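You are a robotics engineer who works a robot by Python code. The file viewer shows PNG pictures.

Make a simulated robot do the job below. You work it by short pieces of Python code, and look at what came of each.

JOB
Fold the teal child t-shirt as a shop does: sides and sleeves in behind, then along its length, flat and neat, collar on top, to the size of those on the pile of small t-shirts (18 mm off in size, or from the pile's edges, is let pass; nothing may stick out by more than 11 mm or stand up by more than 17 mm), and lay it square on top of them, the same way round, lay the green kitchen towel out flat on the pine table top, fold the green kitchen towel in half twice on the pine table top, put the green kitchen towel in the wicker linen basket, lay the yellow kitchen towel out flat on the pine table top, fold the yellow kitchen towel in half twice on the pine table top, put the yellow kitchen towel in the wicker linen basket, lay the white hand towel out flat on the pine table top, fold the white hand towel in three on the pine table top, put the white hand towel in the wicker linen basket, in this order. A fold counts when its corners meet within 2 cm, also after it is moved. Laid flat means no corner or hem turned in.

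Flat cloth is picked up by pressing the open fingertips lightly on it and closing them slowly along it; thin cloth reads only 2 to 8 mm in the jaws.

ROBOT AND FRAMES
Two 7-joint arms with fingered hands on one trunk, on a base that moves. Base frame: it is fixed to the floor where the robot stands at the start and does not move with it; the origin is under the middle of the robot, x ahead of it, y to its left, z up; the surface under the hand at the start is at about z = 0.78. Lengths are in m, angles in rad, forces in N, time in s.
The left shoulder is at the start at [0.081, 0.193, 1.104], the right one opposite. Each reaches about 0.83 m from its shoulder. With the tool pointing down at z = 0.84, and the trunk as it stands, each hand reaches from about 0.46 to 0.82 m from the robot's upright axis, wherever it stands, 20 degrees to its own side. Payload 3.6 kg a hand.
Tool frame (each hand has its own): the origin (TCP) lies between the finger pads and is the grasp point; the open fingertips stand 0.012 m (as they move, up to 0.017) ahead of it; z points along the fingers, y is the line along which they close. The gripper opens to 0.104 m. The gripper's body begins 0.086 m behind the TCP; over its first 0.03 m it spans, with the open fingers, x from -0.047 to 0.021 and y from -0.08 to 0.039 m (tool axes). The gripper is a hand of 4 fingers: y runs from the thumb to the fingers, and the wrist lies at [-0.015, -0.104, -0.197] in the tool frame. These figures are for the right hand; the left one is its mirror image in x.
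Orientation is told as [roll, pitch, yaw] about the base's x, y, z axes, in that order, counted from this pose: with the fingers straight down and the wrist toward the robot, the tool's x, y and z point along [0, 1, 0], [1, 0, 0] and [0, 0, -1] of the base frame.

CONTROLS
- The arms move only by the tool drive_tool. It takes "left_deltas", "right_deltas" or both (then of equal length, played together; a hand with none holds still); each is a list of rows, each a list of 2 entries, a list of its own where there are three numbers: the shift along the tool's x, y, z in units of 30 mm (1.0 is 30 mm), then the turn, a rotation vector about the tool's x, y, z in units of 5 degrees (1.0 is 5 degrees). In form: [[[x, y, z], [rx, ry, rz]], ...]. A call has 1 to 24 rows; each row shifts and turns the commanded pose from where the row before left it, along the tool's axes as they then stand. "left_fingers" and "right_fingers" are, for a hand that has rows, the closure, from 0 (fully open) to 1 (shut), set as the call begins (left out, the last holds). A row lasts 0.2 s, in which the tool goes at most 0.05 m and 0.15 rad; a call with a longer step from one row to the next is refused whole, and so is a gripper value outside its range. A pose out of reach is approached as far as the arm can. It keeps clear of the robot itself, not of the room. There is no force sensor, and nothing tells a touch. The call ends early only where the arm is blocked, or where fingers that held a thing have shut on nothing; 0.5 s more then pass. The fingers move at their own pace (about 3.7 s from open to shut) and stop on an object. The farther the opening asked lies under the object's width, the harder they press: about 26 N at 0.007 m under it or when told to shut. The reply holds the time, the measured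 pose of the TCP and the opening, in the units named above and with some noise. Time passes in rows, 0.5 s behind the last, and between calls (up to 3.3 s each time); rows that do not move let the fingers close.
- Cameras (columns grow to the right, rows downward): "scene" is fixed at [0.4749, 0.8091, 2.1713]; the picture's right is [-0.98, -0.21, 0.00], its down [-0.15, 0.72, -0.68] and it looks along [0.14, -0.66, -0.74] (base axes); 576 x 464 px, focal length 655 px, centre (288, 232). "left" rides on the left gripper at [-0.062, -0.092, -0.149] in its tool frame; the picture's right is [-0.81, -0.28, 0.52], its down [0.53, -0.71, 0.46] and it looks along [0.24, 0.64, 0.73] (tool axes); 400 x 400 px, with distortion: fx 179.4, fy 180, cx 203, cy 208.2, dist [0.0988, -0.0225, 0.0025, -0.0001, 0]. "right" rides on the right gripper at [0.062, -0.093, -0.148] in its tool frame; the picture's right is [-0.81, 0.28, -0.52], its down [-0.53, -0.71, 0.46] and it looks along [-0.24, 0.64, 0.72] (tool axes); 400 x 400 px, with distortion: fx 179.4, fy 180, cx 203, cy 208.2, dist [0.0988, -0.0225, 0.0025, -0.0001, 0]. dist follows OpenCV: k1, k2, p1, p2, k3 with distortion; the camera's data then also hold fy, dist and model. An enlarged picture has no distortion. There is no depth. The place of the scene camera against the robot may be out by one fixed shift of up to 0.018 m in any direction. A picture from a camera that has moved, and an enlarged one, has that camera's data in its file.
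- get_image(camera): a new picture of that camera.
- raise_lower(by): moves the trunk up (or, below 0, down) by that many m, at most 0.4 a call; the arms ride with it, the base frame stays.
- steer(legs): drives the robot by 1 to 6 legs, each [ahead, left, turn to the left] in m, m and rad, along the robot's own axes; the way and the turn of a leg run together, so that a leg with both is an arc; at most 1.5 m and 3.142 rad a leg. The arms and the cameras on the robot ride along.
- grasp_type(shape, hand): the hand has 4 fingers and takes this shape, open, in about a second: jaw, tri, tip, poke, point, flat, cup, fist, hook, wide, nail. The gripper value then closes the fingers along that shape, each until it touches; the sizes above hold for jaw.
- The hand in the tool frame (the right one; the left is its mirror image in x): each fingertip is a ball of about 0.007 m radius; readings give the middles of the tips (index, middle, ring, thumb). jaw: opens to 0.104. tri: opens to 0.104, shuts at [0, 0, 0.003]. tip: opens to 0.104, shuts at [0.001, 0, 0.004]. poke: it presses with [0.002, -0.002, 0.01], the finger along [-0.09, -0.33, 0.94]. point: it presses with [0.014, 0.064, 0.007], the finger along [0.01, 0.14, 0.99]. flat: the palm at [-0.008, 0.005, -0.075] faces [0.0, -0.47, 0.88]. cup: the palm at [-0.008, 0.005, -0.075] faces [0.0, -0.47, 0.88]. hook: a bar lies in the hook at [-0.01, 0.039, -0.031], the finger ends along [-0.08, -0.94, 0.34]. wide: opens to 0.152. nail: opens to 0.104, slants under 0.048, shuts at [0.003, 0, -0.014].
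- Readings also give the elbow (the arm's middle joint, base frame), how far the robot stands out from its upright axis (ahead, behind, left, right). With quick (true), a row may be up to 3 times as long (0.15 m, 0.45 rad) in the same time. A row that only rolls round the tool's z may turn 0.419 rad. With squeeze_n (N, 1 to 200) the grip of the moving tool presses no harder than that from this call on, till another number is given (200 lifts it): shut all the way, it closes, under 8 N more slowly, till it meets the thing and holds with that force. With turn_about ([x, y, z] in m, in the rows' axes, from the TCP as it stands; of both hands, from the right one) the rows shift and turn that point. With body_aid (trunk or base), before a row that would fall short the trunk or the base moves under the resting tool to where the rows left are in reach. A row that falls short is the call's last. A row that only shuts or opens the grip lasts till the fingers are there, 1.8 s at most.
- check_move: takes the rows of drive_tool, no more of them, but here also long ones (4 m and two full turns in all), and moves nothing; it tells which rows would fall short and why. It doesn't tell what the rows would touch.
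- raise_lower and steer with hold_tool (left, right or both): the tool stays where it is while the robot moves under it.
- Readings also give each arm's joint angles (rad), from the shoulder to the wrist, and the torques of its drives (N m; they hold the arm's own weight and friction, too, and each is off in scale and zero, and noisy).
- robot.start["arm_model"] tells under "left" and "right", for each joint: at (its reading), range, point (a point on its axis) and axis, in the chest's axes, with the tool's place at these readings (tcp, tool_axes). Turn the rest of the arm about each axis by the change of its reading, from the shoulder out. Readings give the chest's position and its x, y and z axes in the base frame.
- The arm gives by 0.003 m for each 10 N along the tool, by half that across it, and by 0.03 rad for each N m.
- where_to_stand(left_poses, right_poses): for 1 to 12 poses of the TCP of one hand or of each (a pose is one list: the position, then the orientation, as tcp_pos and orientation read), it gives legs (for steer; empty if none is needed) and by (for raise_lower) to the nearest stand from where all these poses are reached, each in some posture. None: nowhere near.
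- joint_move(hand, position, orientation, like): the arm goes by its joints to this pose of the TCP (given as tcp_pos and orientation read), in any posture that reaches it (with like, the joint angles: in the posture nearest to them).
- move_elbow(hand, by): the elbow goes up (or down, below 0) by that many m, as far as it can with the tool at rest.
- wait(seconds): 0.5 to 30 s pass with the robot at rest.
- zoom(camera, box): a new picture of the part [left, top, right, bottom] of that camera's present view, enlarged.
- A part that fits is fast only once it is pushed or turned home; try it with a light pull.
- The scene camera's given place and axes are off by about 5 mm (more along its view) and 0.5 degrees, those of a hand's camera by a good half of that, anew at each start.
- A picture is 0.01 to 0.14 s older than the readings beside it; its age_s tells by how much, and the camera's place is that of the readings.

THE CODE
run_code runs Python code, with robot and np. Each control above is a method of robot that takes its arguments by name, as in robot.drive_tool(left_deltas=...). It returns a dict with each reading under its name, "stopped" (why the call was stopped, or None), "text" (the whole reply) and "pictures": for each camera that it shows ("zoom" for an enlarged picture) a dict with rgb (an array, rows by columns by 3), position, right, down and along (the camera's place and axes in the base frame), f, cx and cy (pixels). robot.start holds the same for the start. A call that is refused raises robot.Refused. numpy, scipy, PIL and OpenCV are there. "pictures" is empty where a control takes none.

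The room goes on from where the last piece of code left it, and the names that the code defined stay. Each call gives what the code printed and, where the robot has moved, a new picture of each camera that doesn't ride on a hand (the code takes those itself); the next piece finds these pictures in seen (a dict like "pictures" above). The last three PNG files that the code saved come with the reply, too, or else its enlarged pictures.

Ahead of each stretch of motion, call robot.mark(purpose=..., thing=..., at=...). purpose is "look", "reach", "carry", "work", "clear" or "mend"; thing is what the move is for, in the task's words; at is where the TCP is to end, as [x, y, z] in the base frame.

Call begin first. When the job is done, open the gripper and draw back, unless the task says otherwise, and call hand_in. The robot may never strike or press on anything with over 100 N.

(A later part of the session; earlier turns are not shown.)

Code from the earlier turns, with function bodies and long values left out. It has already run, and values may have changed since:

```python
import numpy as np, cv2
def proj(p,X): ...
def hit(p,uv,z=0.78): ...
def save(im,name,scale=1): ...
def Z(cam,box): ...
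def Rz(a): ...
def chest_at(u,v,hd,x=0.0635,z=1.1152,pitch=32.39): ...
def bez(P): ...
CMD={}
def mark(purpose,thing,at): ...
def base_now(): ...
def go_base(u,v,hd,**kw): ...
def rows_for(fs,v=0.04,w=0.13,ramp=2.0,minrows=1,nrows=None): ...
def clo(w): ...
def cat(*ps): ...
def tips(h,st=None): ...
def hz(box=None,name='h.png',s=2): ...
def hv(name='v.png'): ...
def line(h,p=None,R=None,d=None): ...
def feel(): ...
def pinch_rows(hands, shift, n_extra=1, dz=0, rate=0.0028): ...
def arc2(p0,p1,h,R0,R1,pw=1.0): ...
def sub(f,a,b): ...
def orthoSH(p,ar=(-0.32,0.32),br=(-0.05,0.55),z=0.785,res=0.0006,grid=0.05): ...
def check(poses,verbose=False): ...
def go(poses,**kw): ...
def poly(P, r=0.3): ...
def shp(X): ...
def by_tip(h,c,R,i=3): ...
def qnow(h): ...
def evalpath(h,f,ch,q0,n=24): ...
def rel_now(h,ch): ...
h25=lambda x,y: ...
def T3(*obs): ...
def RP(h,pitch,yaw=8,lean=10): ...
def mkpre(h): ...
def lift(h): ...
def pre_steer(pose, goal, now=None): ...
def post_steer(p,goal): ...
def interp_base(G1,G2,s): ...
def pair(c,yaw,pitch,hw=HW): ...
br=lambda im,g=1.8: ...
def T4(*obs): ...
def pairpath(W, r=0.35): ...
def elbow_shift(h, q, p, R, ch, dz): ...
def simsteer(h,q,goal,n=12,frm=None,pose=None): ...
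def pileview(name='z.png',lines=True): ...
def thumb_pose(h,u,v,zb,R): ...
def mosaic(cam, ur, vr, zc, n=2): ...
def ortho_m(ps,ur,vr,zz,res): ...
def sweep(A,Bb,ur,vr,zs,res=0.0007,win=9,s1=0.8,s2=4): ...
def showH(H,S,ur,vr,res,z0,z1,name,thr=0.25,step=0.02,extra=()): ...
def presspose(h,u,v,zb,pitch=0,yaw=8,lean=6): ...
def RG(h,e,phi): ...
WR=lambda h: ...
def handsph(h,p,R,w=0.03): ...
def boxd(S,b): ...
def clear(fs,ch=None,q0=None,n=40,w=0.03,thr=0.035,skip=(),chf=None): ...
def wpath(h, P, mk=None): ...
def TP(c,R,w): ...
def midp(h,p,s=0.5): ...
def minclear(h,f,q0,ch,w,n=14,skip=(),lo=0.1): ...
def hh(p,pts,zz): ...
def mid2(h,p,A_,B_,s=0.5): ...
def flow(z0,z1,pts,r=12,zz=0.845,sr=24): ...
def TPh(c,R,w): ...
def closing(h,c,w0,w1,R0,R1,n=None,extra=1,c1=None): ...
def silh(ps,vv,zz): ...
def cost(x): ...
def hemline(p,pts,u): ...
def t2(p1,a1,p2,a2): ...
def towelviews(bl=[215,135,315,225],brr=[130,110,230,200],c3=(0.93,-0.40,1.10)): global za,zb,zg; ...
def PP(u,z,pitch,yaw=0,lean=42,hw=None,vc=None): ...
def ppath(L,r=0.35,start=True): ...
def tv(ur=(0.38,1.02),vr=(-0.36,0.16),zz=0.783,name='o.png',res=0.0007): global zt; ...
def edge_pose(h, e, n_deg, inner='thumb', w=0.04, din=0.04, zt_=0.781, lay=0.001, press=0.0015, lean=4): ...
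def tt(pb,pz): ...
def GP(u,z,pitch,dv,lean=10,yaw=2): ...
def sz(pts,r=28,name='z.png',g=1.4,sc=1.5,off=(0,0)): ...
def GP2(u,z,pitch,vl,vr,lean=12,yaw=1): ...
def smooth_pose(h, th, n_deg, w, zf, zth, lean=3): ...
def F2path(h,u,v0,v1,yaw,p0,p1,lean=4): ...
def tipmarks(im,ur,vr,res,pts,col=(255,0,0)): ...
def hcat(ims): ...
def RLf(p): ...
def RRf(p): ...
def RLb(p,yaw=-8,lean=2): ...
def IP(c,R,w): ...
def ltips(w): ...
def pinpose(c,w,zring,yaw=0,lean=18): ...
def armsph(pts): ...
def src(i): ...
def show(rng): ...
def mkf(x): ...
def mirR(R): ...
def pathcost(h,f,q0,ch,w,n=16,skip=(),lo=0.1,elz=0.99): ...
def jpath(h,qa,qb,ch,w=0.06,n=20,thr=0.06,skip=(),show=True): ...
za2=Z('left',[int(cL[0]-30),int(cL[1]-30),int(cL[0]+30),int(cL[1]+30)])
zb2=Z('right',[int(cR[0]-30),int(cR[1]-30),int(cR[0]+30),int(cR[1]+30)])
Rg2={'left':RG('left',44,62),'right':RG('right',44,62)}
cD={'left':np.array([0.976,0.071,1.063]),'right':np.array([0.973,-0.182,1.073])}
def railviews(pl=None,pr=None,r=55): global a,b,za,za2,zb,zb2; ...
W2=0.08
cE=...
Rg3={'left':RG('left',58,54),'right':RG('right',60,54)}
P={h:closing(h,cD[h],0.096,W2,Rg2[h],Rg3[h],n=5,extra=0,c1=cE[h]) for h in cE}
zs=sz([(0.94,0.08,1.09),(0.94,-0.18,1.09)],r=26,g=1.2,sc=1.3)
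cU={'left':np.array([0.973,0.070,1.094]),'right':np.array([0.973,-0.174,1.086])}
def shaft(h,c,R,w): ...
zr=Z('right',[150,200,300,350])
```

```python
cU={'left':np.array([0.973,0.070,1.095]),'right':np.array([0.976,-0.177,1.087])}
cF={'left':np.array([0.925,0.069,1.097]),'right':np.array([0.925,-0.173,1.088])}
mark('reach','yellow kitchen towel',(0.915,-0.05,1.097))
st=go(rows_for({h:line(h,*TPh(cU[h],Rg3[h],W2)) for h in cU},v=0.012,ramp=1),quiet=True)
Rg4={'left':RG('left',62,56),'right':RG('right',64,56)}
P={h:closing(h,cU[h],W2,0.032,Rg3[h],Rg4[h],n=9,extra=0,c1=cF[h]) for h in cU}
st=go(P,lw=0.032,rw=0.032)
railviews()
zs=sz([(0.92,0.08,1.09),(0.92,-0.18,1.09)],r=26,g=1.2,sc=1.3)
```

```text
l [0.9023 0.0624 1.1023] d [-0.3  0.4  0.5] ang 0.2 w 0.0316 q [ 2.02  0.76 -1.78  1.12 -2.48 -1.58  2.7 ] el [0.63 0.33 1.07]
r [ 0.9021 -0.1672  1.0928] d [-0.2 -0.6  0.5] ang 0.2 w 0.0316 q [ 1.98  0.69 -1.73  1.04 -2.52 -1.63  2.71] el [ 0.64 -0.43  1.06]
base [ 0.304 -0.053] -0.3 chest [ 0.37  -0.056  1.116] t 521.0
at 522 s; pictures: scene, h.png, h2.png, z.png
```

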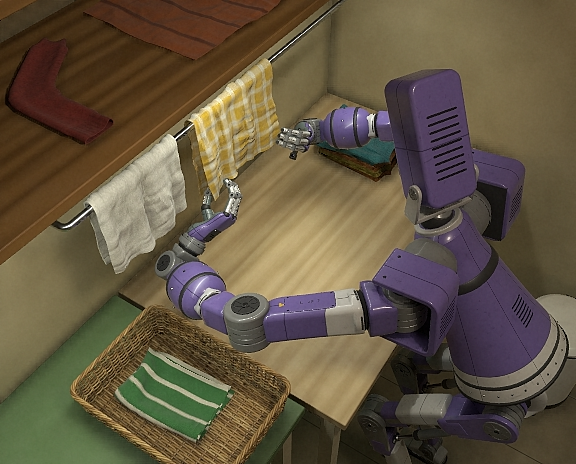

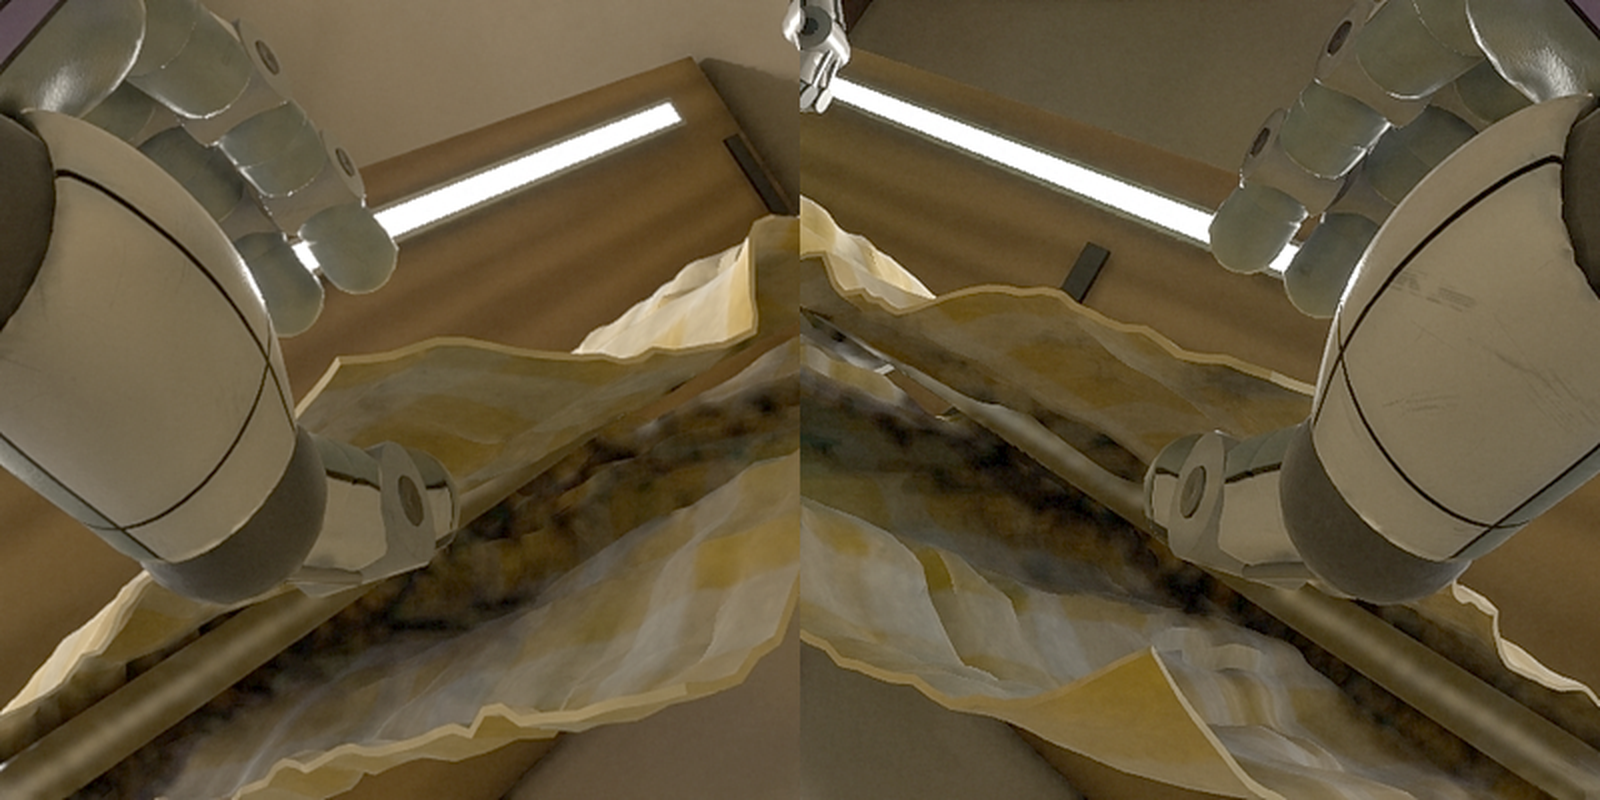

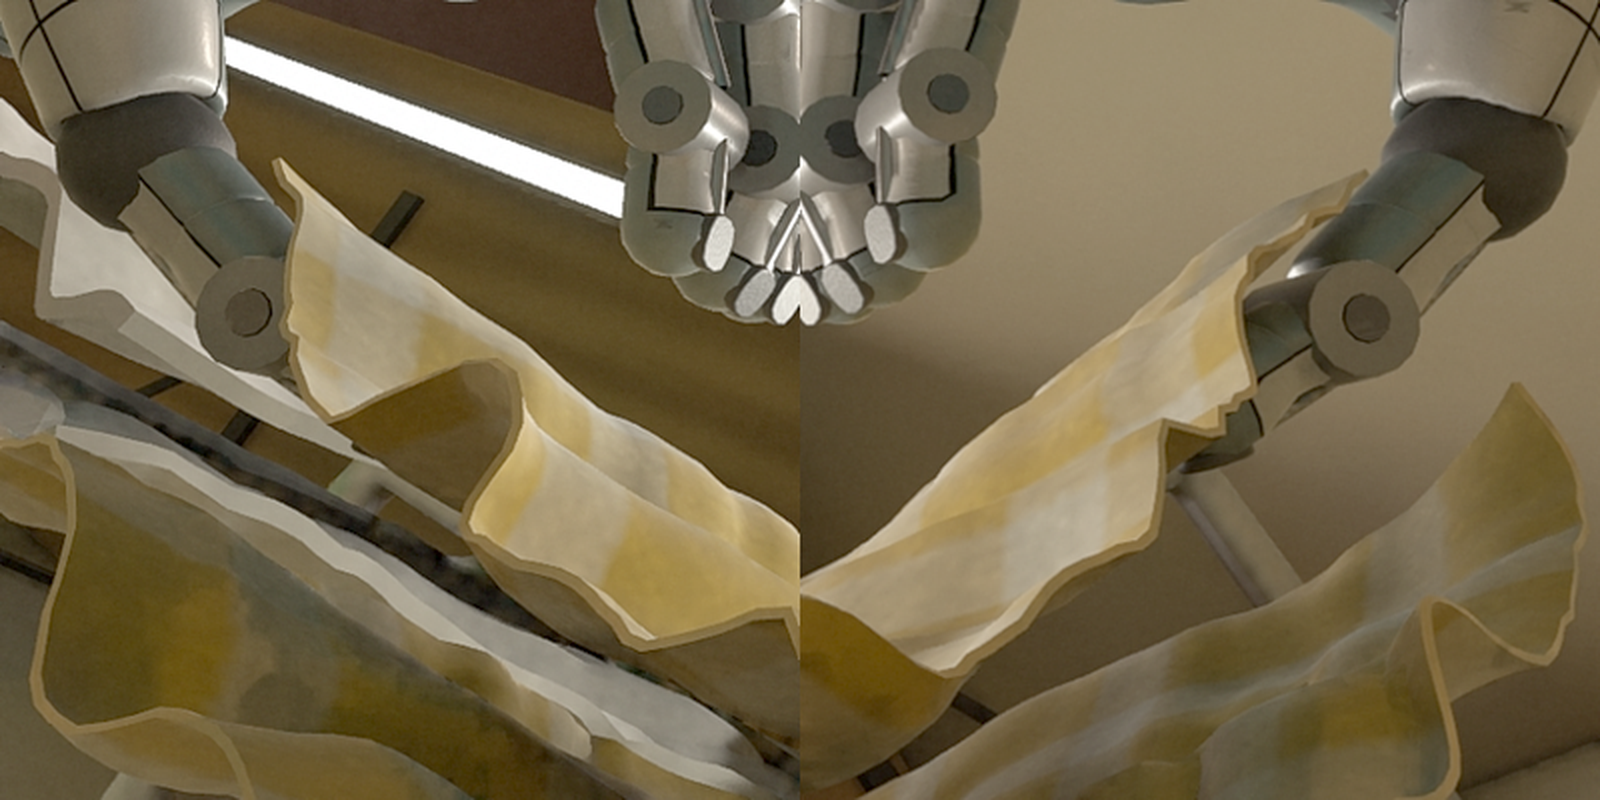

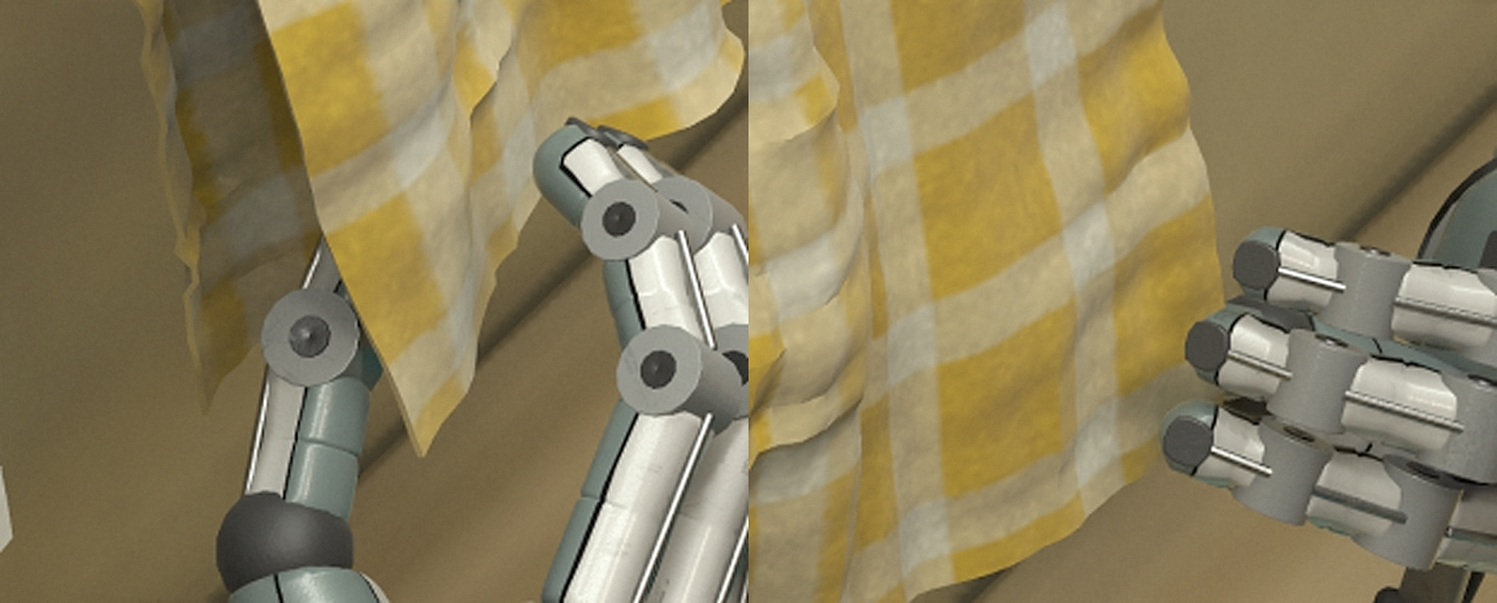

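```python
VT=('left','right')
th={h:tips(h)[3] for h in VT}
P={h:closing(h,th[h],0.031,0.0,CMD[h][1],CMD[h][1],n=6,extra=1,c1=th[h]+[-0.007,0,0.002]) for h in VT}
st=go(P,lw=0.0,rw=0.0); feel()
railviews(r=45)
zs=sz([(0.91,0.08,1.09),(0.91,-0.18,1.09)],r=26,g=1.2,sc=1.3)
```

```text
l [0.908  0.0682 1.1014] d [-0.5 -0.1  0.7] ang 0.1 w 0.0 q [ 2.02  0.74 -1.78  1.06 -2.48 -1.62  2.72] el [0.64 0.32 1.07]
r [ 0.9099 -0.1731  1.0906] d [ 0.1 -0.   0.2] ang 0.2 w 0.0 q [ 1.97  0.66 -1.73  0.96 -2.52 -1.67  2.74] el [ 0.64 -0.42  1.06]
base [ 0.304 -0.053] -0.3 chest [ 0.37  -0.056  1.116] t 523.4
l tips [[-5.4, 8.7, 5.5], [10.9, 1.9, 4.7], [26.8, 0.0, 0.5], [-0.1, -6.2, 5.3]] tq [16.85, 1.37, 5.34, -0.14, 1.05, -0.23, 0.08] tipz [1.0949 1.1063 1.1169 1.0953]
r tips [[6.1, 3.1, 4.1], [-11.1, 2.3, 4.3], [-27.4, -0.5, -0.1], [-0.3, -9.9, 5.1]] tq [14.36, 0.92, 4.29, 0.69, 0.84, -0.22, 0.09] tipz [1.0814 1.0955 1.1061 1.084 ]
at 525 s; pictures: scene, h.png, h2.png, z.png
```

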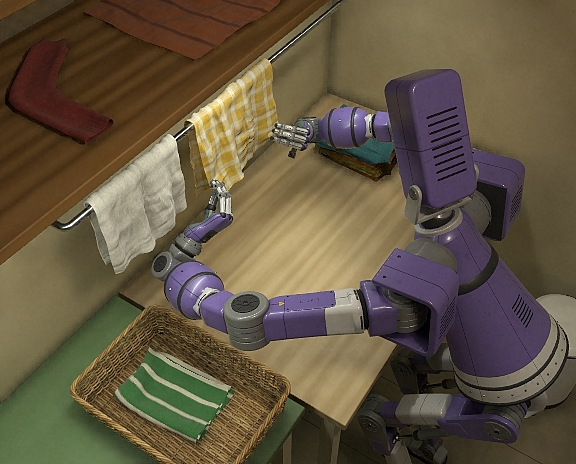

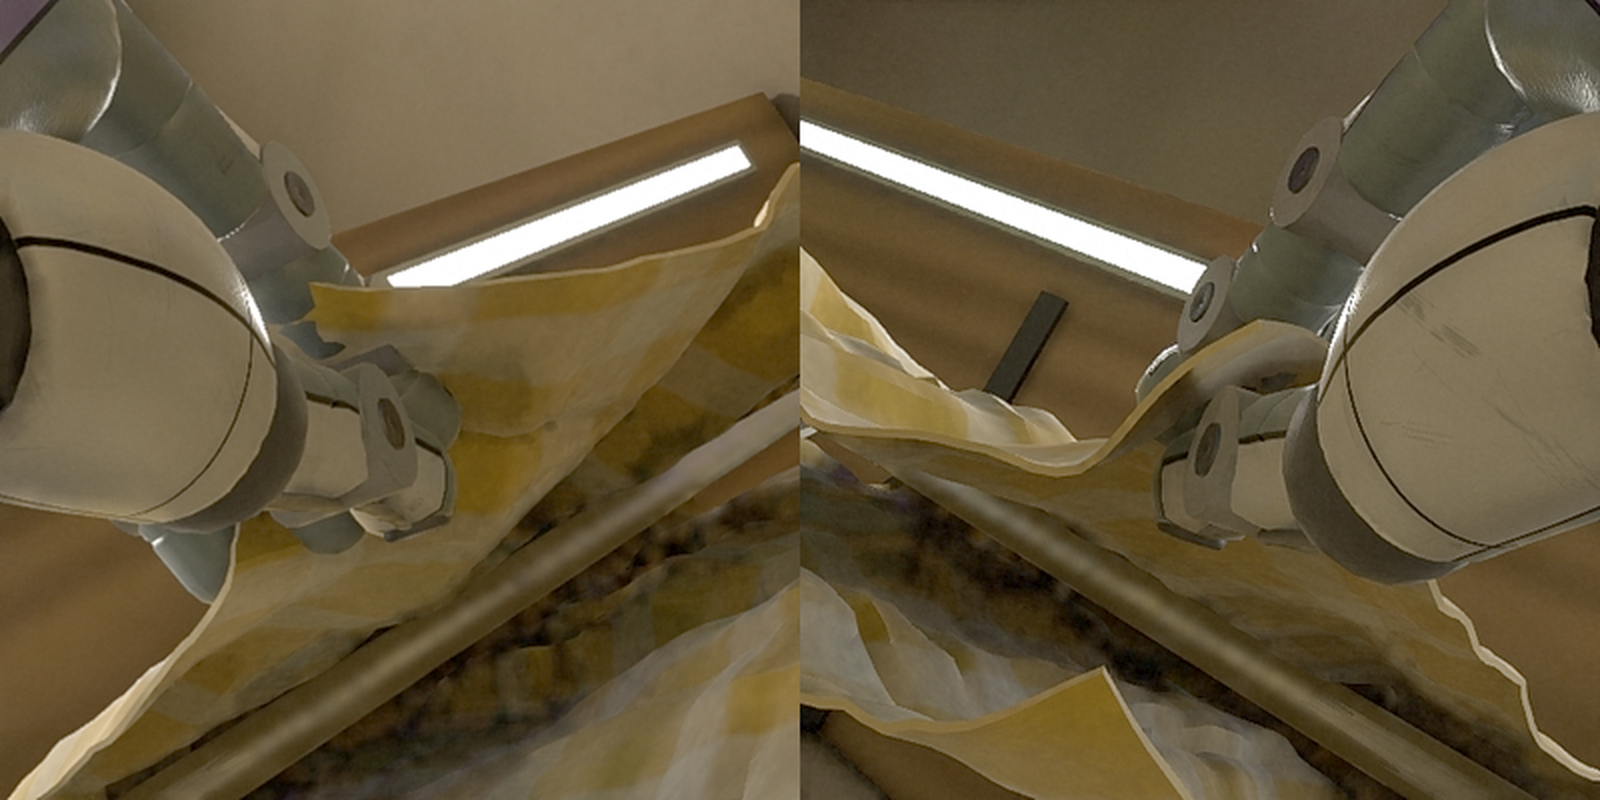

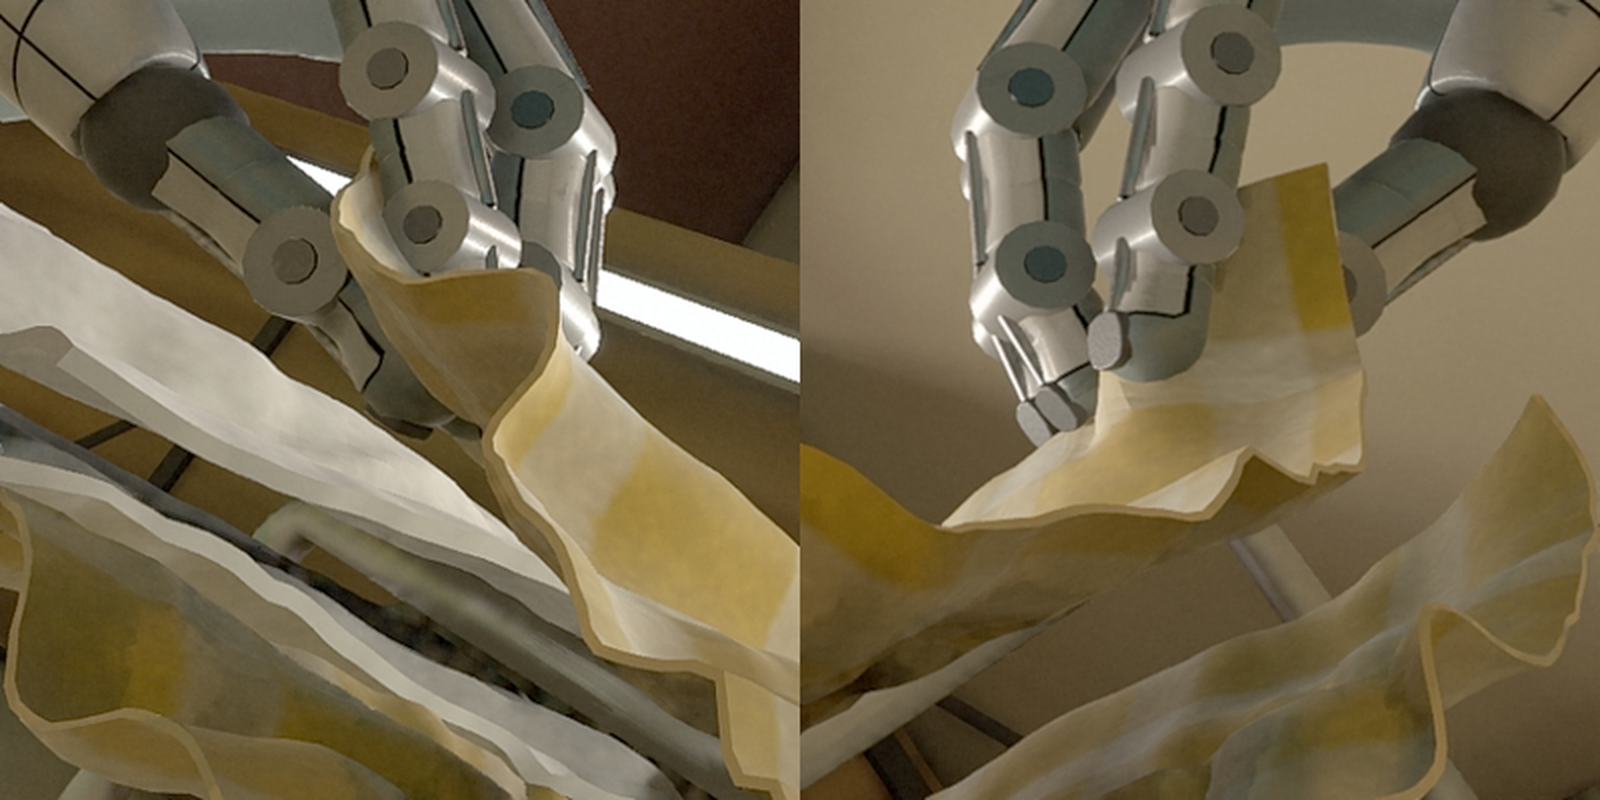

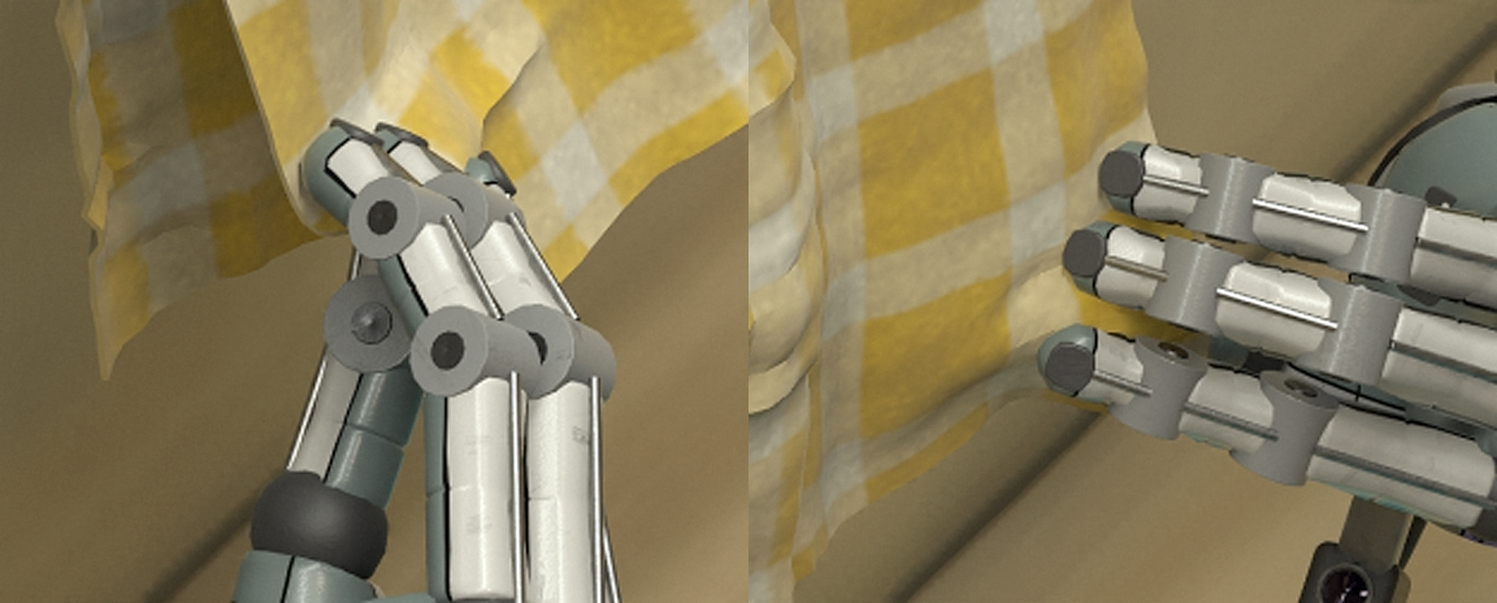

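```python
bA=np.array([0.16,-0.06,0.]); chA=chest_at(*bA); d=np.r_[bA[:2]-base_now()[:2],0]
S0={h:(CMD[h][0]+d,CMD[h][1]) for h in VT}
vc=-0.06
HI={h:(np.array([0.70,vc+s_*0.12,1.31]),RP(h,45,10,35)) for h,s_ in(('left',1),('right',-1))}
def mkHI(dy,um=0.775):
    return {h:bez([S0[h],(np.array([um,(S0[h][0][1]+HI[h][0][1])/2,1.22]),Rz(s_*dy)@bez([S0[h],HI[h]])(0.5)[1]),HI[h]]) for h,s_ in(('left',1),('right',-1))}
for dy in (0,25,45):
    print(dy); fs=mkHI(dy); q=clear(fs,ch=chA,w=0,thr=0.05,skip=('yellow',))
    print('min q6',[round(min(-o[0][5] for o in evalpath(h,fs[h],chA,qnow(h),30)[4]),2) for h in VT])
```

```text
0
left err 0.0 margin 0.02 (0.38, 7) q [ 2.95  1.07 -1.69  1.9   1.55 -0.62  0.87] el [0.36 0.39 1.23] | 
right err 0.0 margin 0.02 (0.32, 7) q [ 2.95  1.07 -1.69  1.9   1.55 -0.62  0.87] el [ 0.36 -0.51  1.23] | 
  arms apart 0.208@0.50 #0 #0
min q6 [np.float64(0.19), np.float64(0.19)]
25
left err 0.0 margin 0.02 (0.8, 1) q [ 2.95  1.07 -1.69  1.9   1.55 -0.62  0.87] el [0.36 0.39 1.23] | 
right err 0.0 margin 0.02 (0.8, 1) q [ 2.95  1.07 -1.69  1.9   1.55 -0.62  0.87] el [ 0.36 -0.51  1.23] | 
  arms apart 0.208@0.33 #0 #0
min q6 [np.float64(0.43), np.float64(0.43)]
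45
left err 0.0 margin 0.08 (1.0, 1) q [ 2.88  1.08 -1.61  1.9   1.53 -0.65  0.87] el [0.37 0.39 1.22] | 
right err 0.0 margin 0.12 (1.0, 1) q [ 2.85  1.08 -1.56  1.9   1.52 -0.67  0.86] el [ 0.37 -0.51  1.22] | 
  arms apart 0.198@0.68 #12 #12
min q6 [np.float64(0.65), np.float64(0.66)]
at 525 s; pictures: none, as the robot has not moved
```

```python
HI={h:(np.array([0.70,vc+s_*0.12,1.28]),RP(h,45,10,35)) for h,s_ in(('left',1),('right',-1))}
fs=mkHI(42); q=clear(fs,ch=chA,w=0,thr=0.05,skip=('yellow',))
VC=-0.105; HWt=0.128
bB=np.array([-0.10,VC,0]); chB=chest_at(*bB); d2=np.r_[bB[:2]-bA[:2],0]
S1={h:(HI[h][0]+d2,HI[h][1]) for h in VT}
L=[S1,PP(0.375,1.27,25),PP(0.375,1.15,15),PP(0.56,0.97,5),PP(0.565,0.955,-32)]
q2=clear(ppath(L,start=False),ch=chB,q0=q,w=0,thr=0.05,skip=('yellow',))
bC=np.array([0.16,VC,0]); chC=chest_at(*bC)
L=[PP(0.565+0.26,0.955,-32),PP(0.86,0.89,-22),PP(0.89,0.811,-10)]
q3=clear(ppath(L,start=False),ch=chC,q0=q2,w=0,thr=0.05,skip=('yellow',))
```

```text
left err 0.0 margin 0.08 (1.0, 1) q [ 2.89  1.12 -1.69  1.98  1.44 -0.58  0.94] el [0.36 0.4  1.21] | 
right err 0.0 margin 0.12 (1.0, 1) q [ 2.85  1.12 -1.64  1.98  1.43 -0.6   0.94] el [ 0.36 -0.52  1.21] | 
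  arms apart 0.206@0.68 #12 #12
left err 0.0 margin 0.02 (0.12, 1) q [ 2.25  0.52 -1.77  0.81  2.25 -1.2   0.6 ] el [0.26 0.22 1.13] | 
right err 0.0 margin 0.03 (0.2, 1) q [ 2.25  0.52 -1.76  0.81  2.25 -1.2   0.6 ] el [ 0.26 -0.43  1.13] | 
  arms apart 0.209@0.00 #0 #0
left err 0.0 margin 0.26 (1.0, 4) q [ 1.91  0.4  -1.61  0.56  2.27 -0.76  0.1 ] el [0.53 0.18 1.04] | table 0.003@1.00#2
right err 0.0 margin 0.26 (1.0, 4) q [ 1.9   0.4  -1.61  0.56  2.27 -0.76  0.1 ] el [ 0.53 -0.39  1.03] | table 0.003@1.00#2
  arms apart 0.228@0.07 #0 #0
at 525 s; pictures: none, as the robot has not moved
```

```python
mark('carry','yellow kitchen towel',(0.70,-0.06,1.28))
st=go_base(*bA); print(st.get('stopped'))
S0={h:CMD[h] for h in VT}
fs=mkHI(42); clear(fs,w=0,thr=0.05,skip=('yellow',))
st=go(rows_for(fs,v=0.03,w=0.135)); feel()
a,b=hv()
```

```text
l [0.7657 0.0674 1.1009] d [0. 0. 0.] ang 0.0 w 0.0 q [ 2.02  0.74 -1.78  1.06 -2.48 -1.62  2.72] el [0.49 0.32 1.07]
r [ 0.7692 -0.174   1.0909] d [0. 0. 0.] ang 0.0 w 0.0 q [ 1.98  0.67 -1.73  0.97 -2.52 -1.67  2.74] el [ 0.5  -0.42  1.06]
base [ 0.162 -0.062] 0.4 chest [ 0.228 -0.062  1.116] t 526.5
None
left err 0.0 margin 0.08 (1.0, 1) q [ 2.89  1.13 -1.69  2.    1.44 -0.59  0.94] el [0.36 0.4  1.21] | 
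right err 0.0 margin 0.14 (1.0, 1) q [ 2.83  1.13 -1.61  2.01  1.41 -0.62  0.96] el [ 0.37 -0.52  1.21] | 
  arms apart 0.206@0.68 #12 #12
l [0.6992 0.0602 1.2806] d [-0.8  0.2  0.6] ang 0.2 w 0.0 q [ 2.63  1.13 -1.37  2.    1.39 -0.7   0.91] el [0.38 0.4  1.19]
r [ 0.6991 -0.1796  1.2802] d [-0.9  0.4  0.2] ang 0.4 w 0.0 q [ 2.63  1.13 -1.37  2.01  1.37 -0.71  0.94] el [ 0.38 -0.52  1.19]
base [ 0.161 -0.062] 0.4 chest [ 0.228 -0.062  1.116] t 530.9
l tips [[-8.4, 13.4, 6.3], [10.1, -8.6, -1.5], [26.8, 0.0, 0.5], [-5.1, 4.3, 1.5]] tq [11.03, -4.19, 5.47, -2.01, -0.16, 0.79, 0.13] tipz [1.2814 1.2655 1.2651 1.2772]
r tips [[6.0, 3.6, 3.6], [-12.1, 3.1, 3.8], [-27.4, -0.5, -0.1], [-0.7, -4.4, 2.7]] tq [8.03, -2.84, 4.6, -1.54, -0.4, 0.88, 0.16] tipz [1.2752 1.2692 1.2646 1.2682]
at 531 s; pictures: scene, v.png
```

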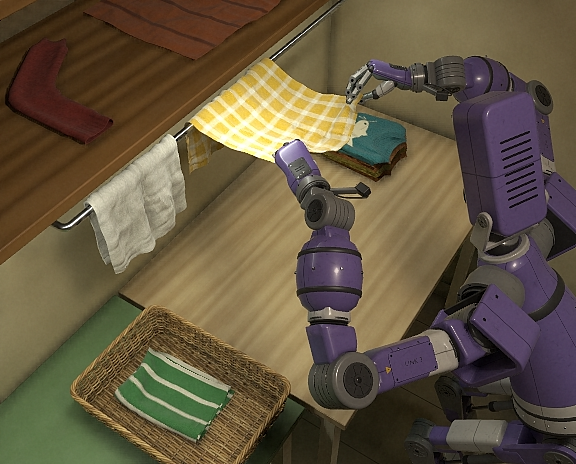

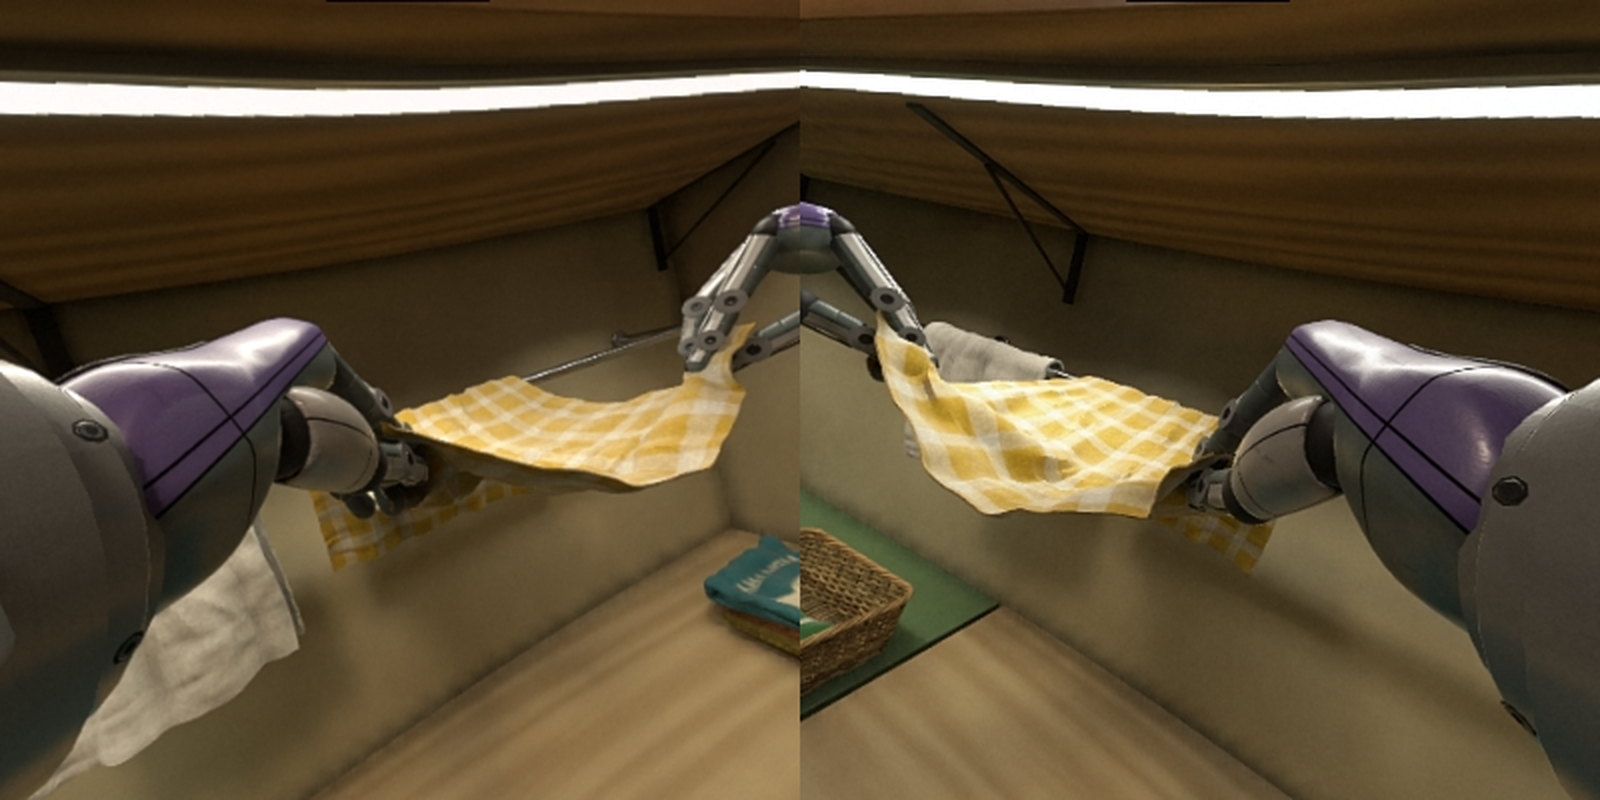

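```python
railviews(r=40)
zs=sz([CMD['left'][0],CMD['right'][0]],r=24,g=1.1,sc=1.3)
```

```text
at 531 s; pictures: h.png, h2.png, z.png
```

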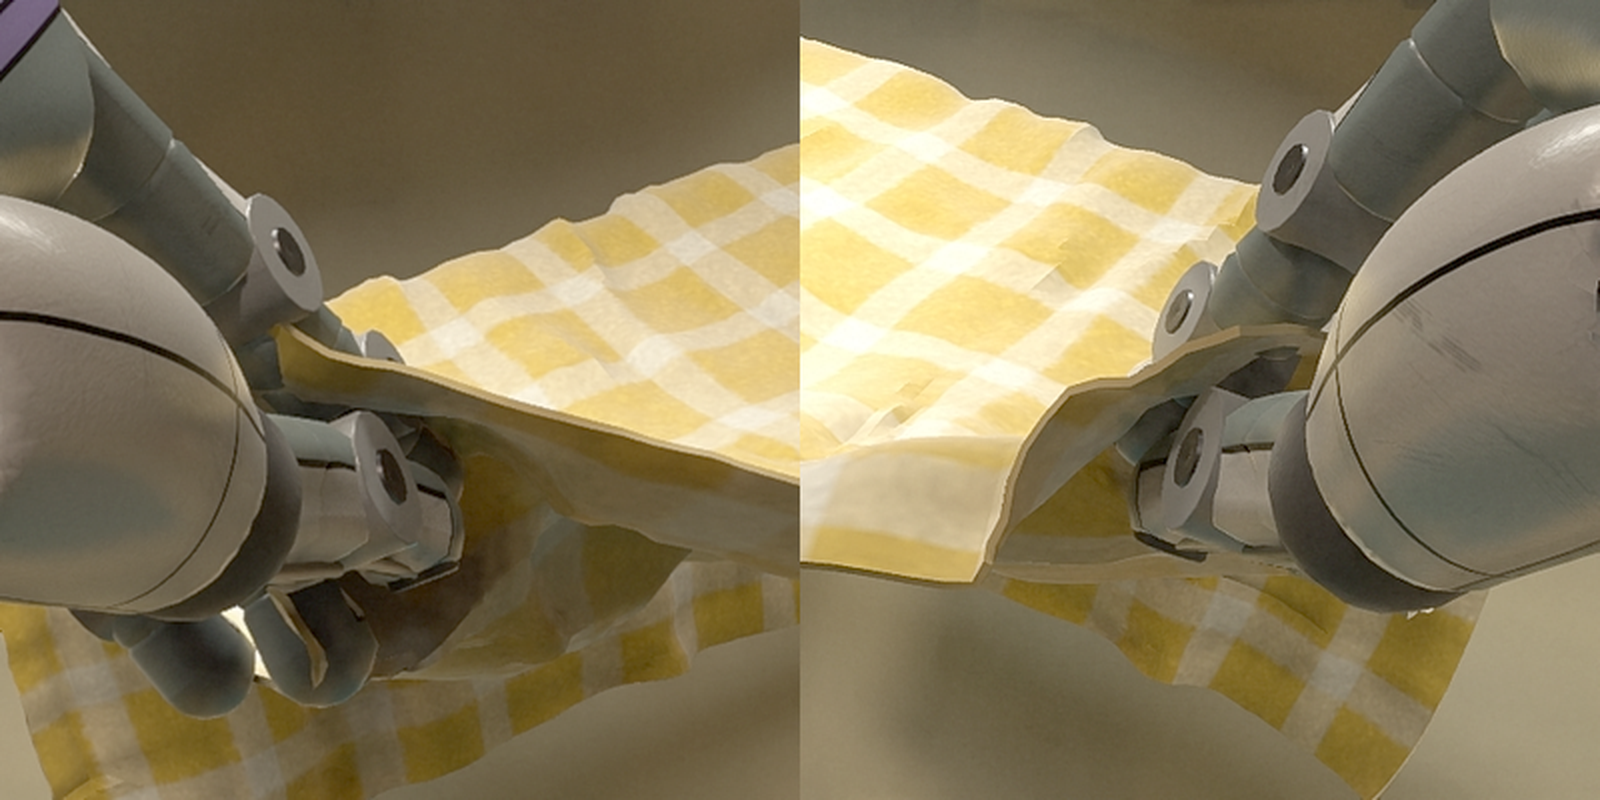

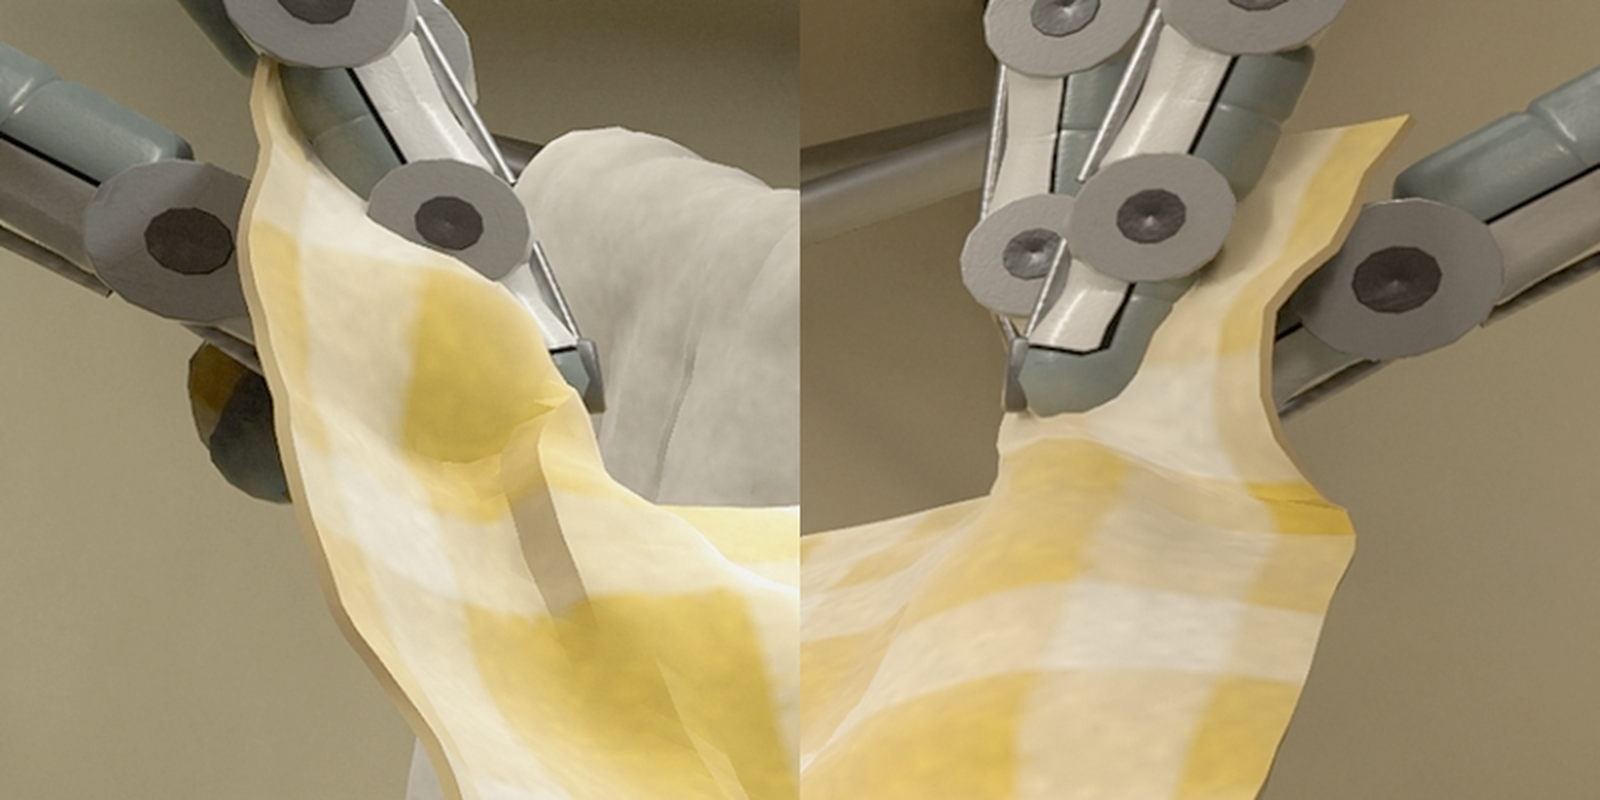

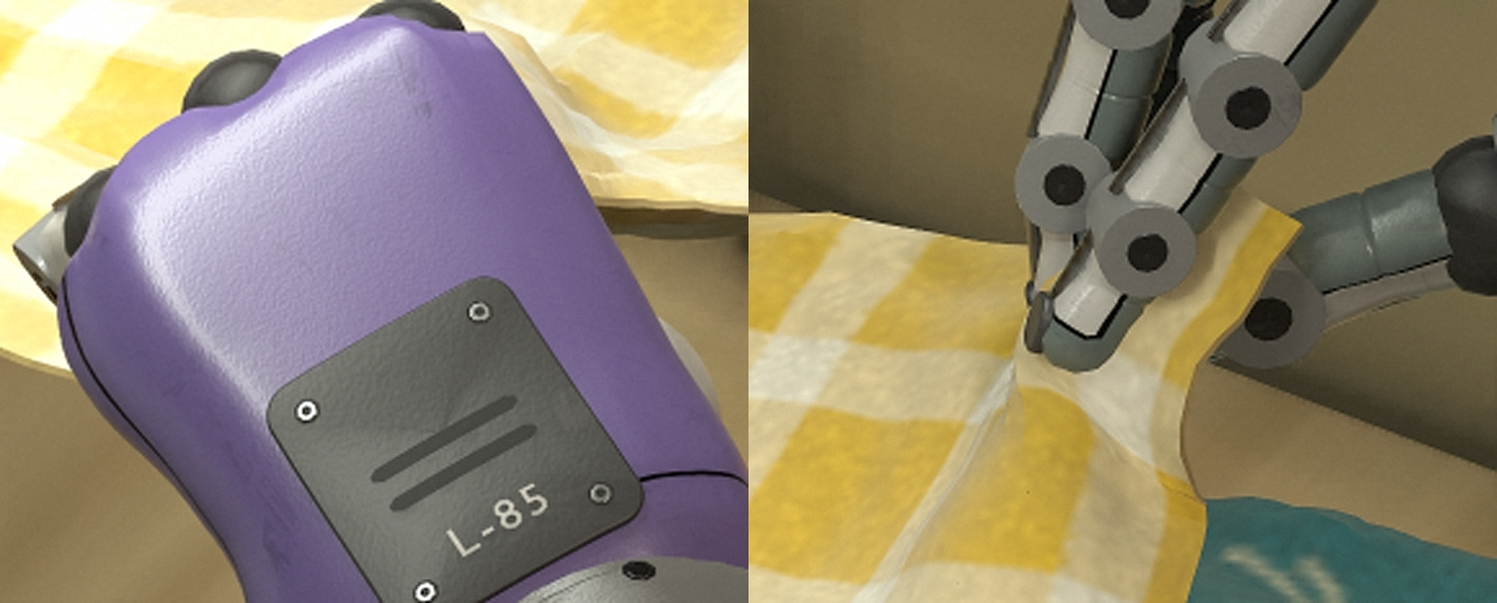

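```python
mark('carry','yellow kitchen towel',(0.44,VC,1.28))
st=go_base(*bB); print(st.get('stopped')); feel()
a,b=hv()
zs=sz([(0.46,VC,1.06)],r=110,g=1.1,sc=1.6)
```

```text
l [0.4374 0.0145 1.2798] d [0. 0. 0.] ang 0.0 w 0.0 q [ 2.63  1.13 -1.37  2.    1.39 -0.7   0.92] el [0.12 0.36 1.19]
r [ 0.4349 -0.2251  1.28  ] d [0. 0. 0.] ang 0.0 w 0.0 q [ 2.63  1.13 -1.37  2.01  1.37 -0.71  0.94] el [ 0.12 -0.57  1.19]
base [-0.097 -0.102] -0.1 chest [-0.035 -0.103  1.116] t 533.5
None
l tips [[-8.4, 13.4, 6.3], [10.1, -8.6, -1.5], [26.8, 0.0, 0.5], [-5.1, 4.3, 1.5]] tq [10.59, -3.72, 5.7, -2.11, -0.06, 0.92, 0.07] tipz [1.2806 1.2647 1.2643 1.2764]
r tips [[6.0, 3.6, 3.6], [-12.1, 3.1, 3.8], [-27.4, -0.5, -0.1], [-0.7, -4.4, 2.7]] tq [8.52, -3.19, 4.81, -1.96, -0.33, 0.88, 0.12] tipz [1.275  1.269  1.2644 1.268 ]
at 536 s; pictures: scene, v.png, z.png
```

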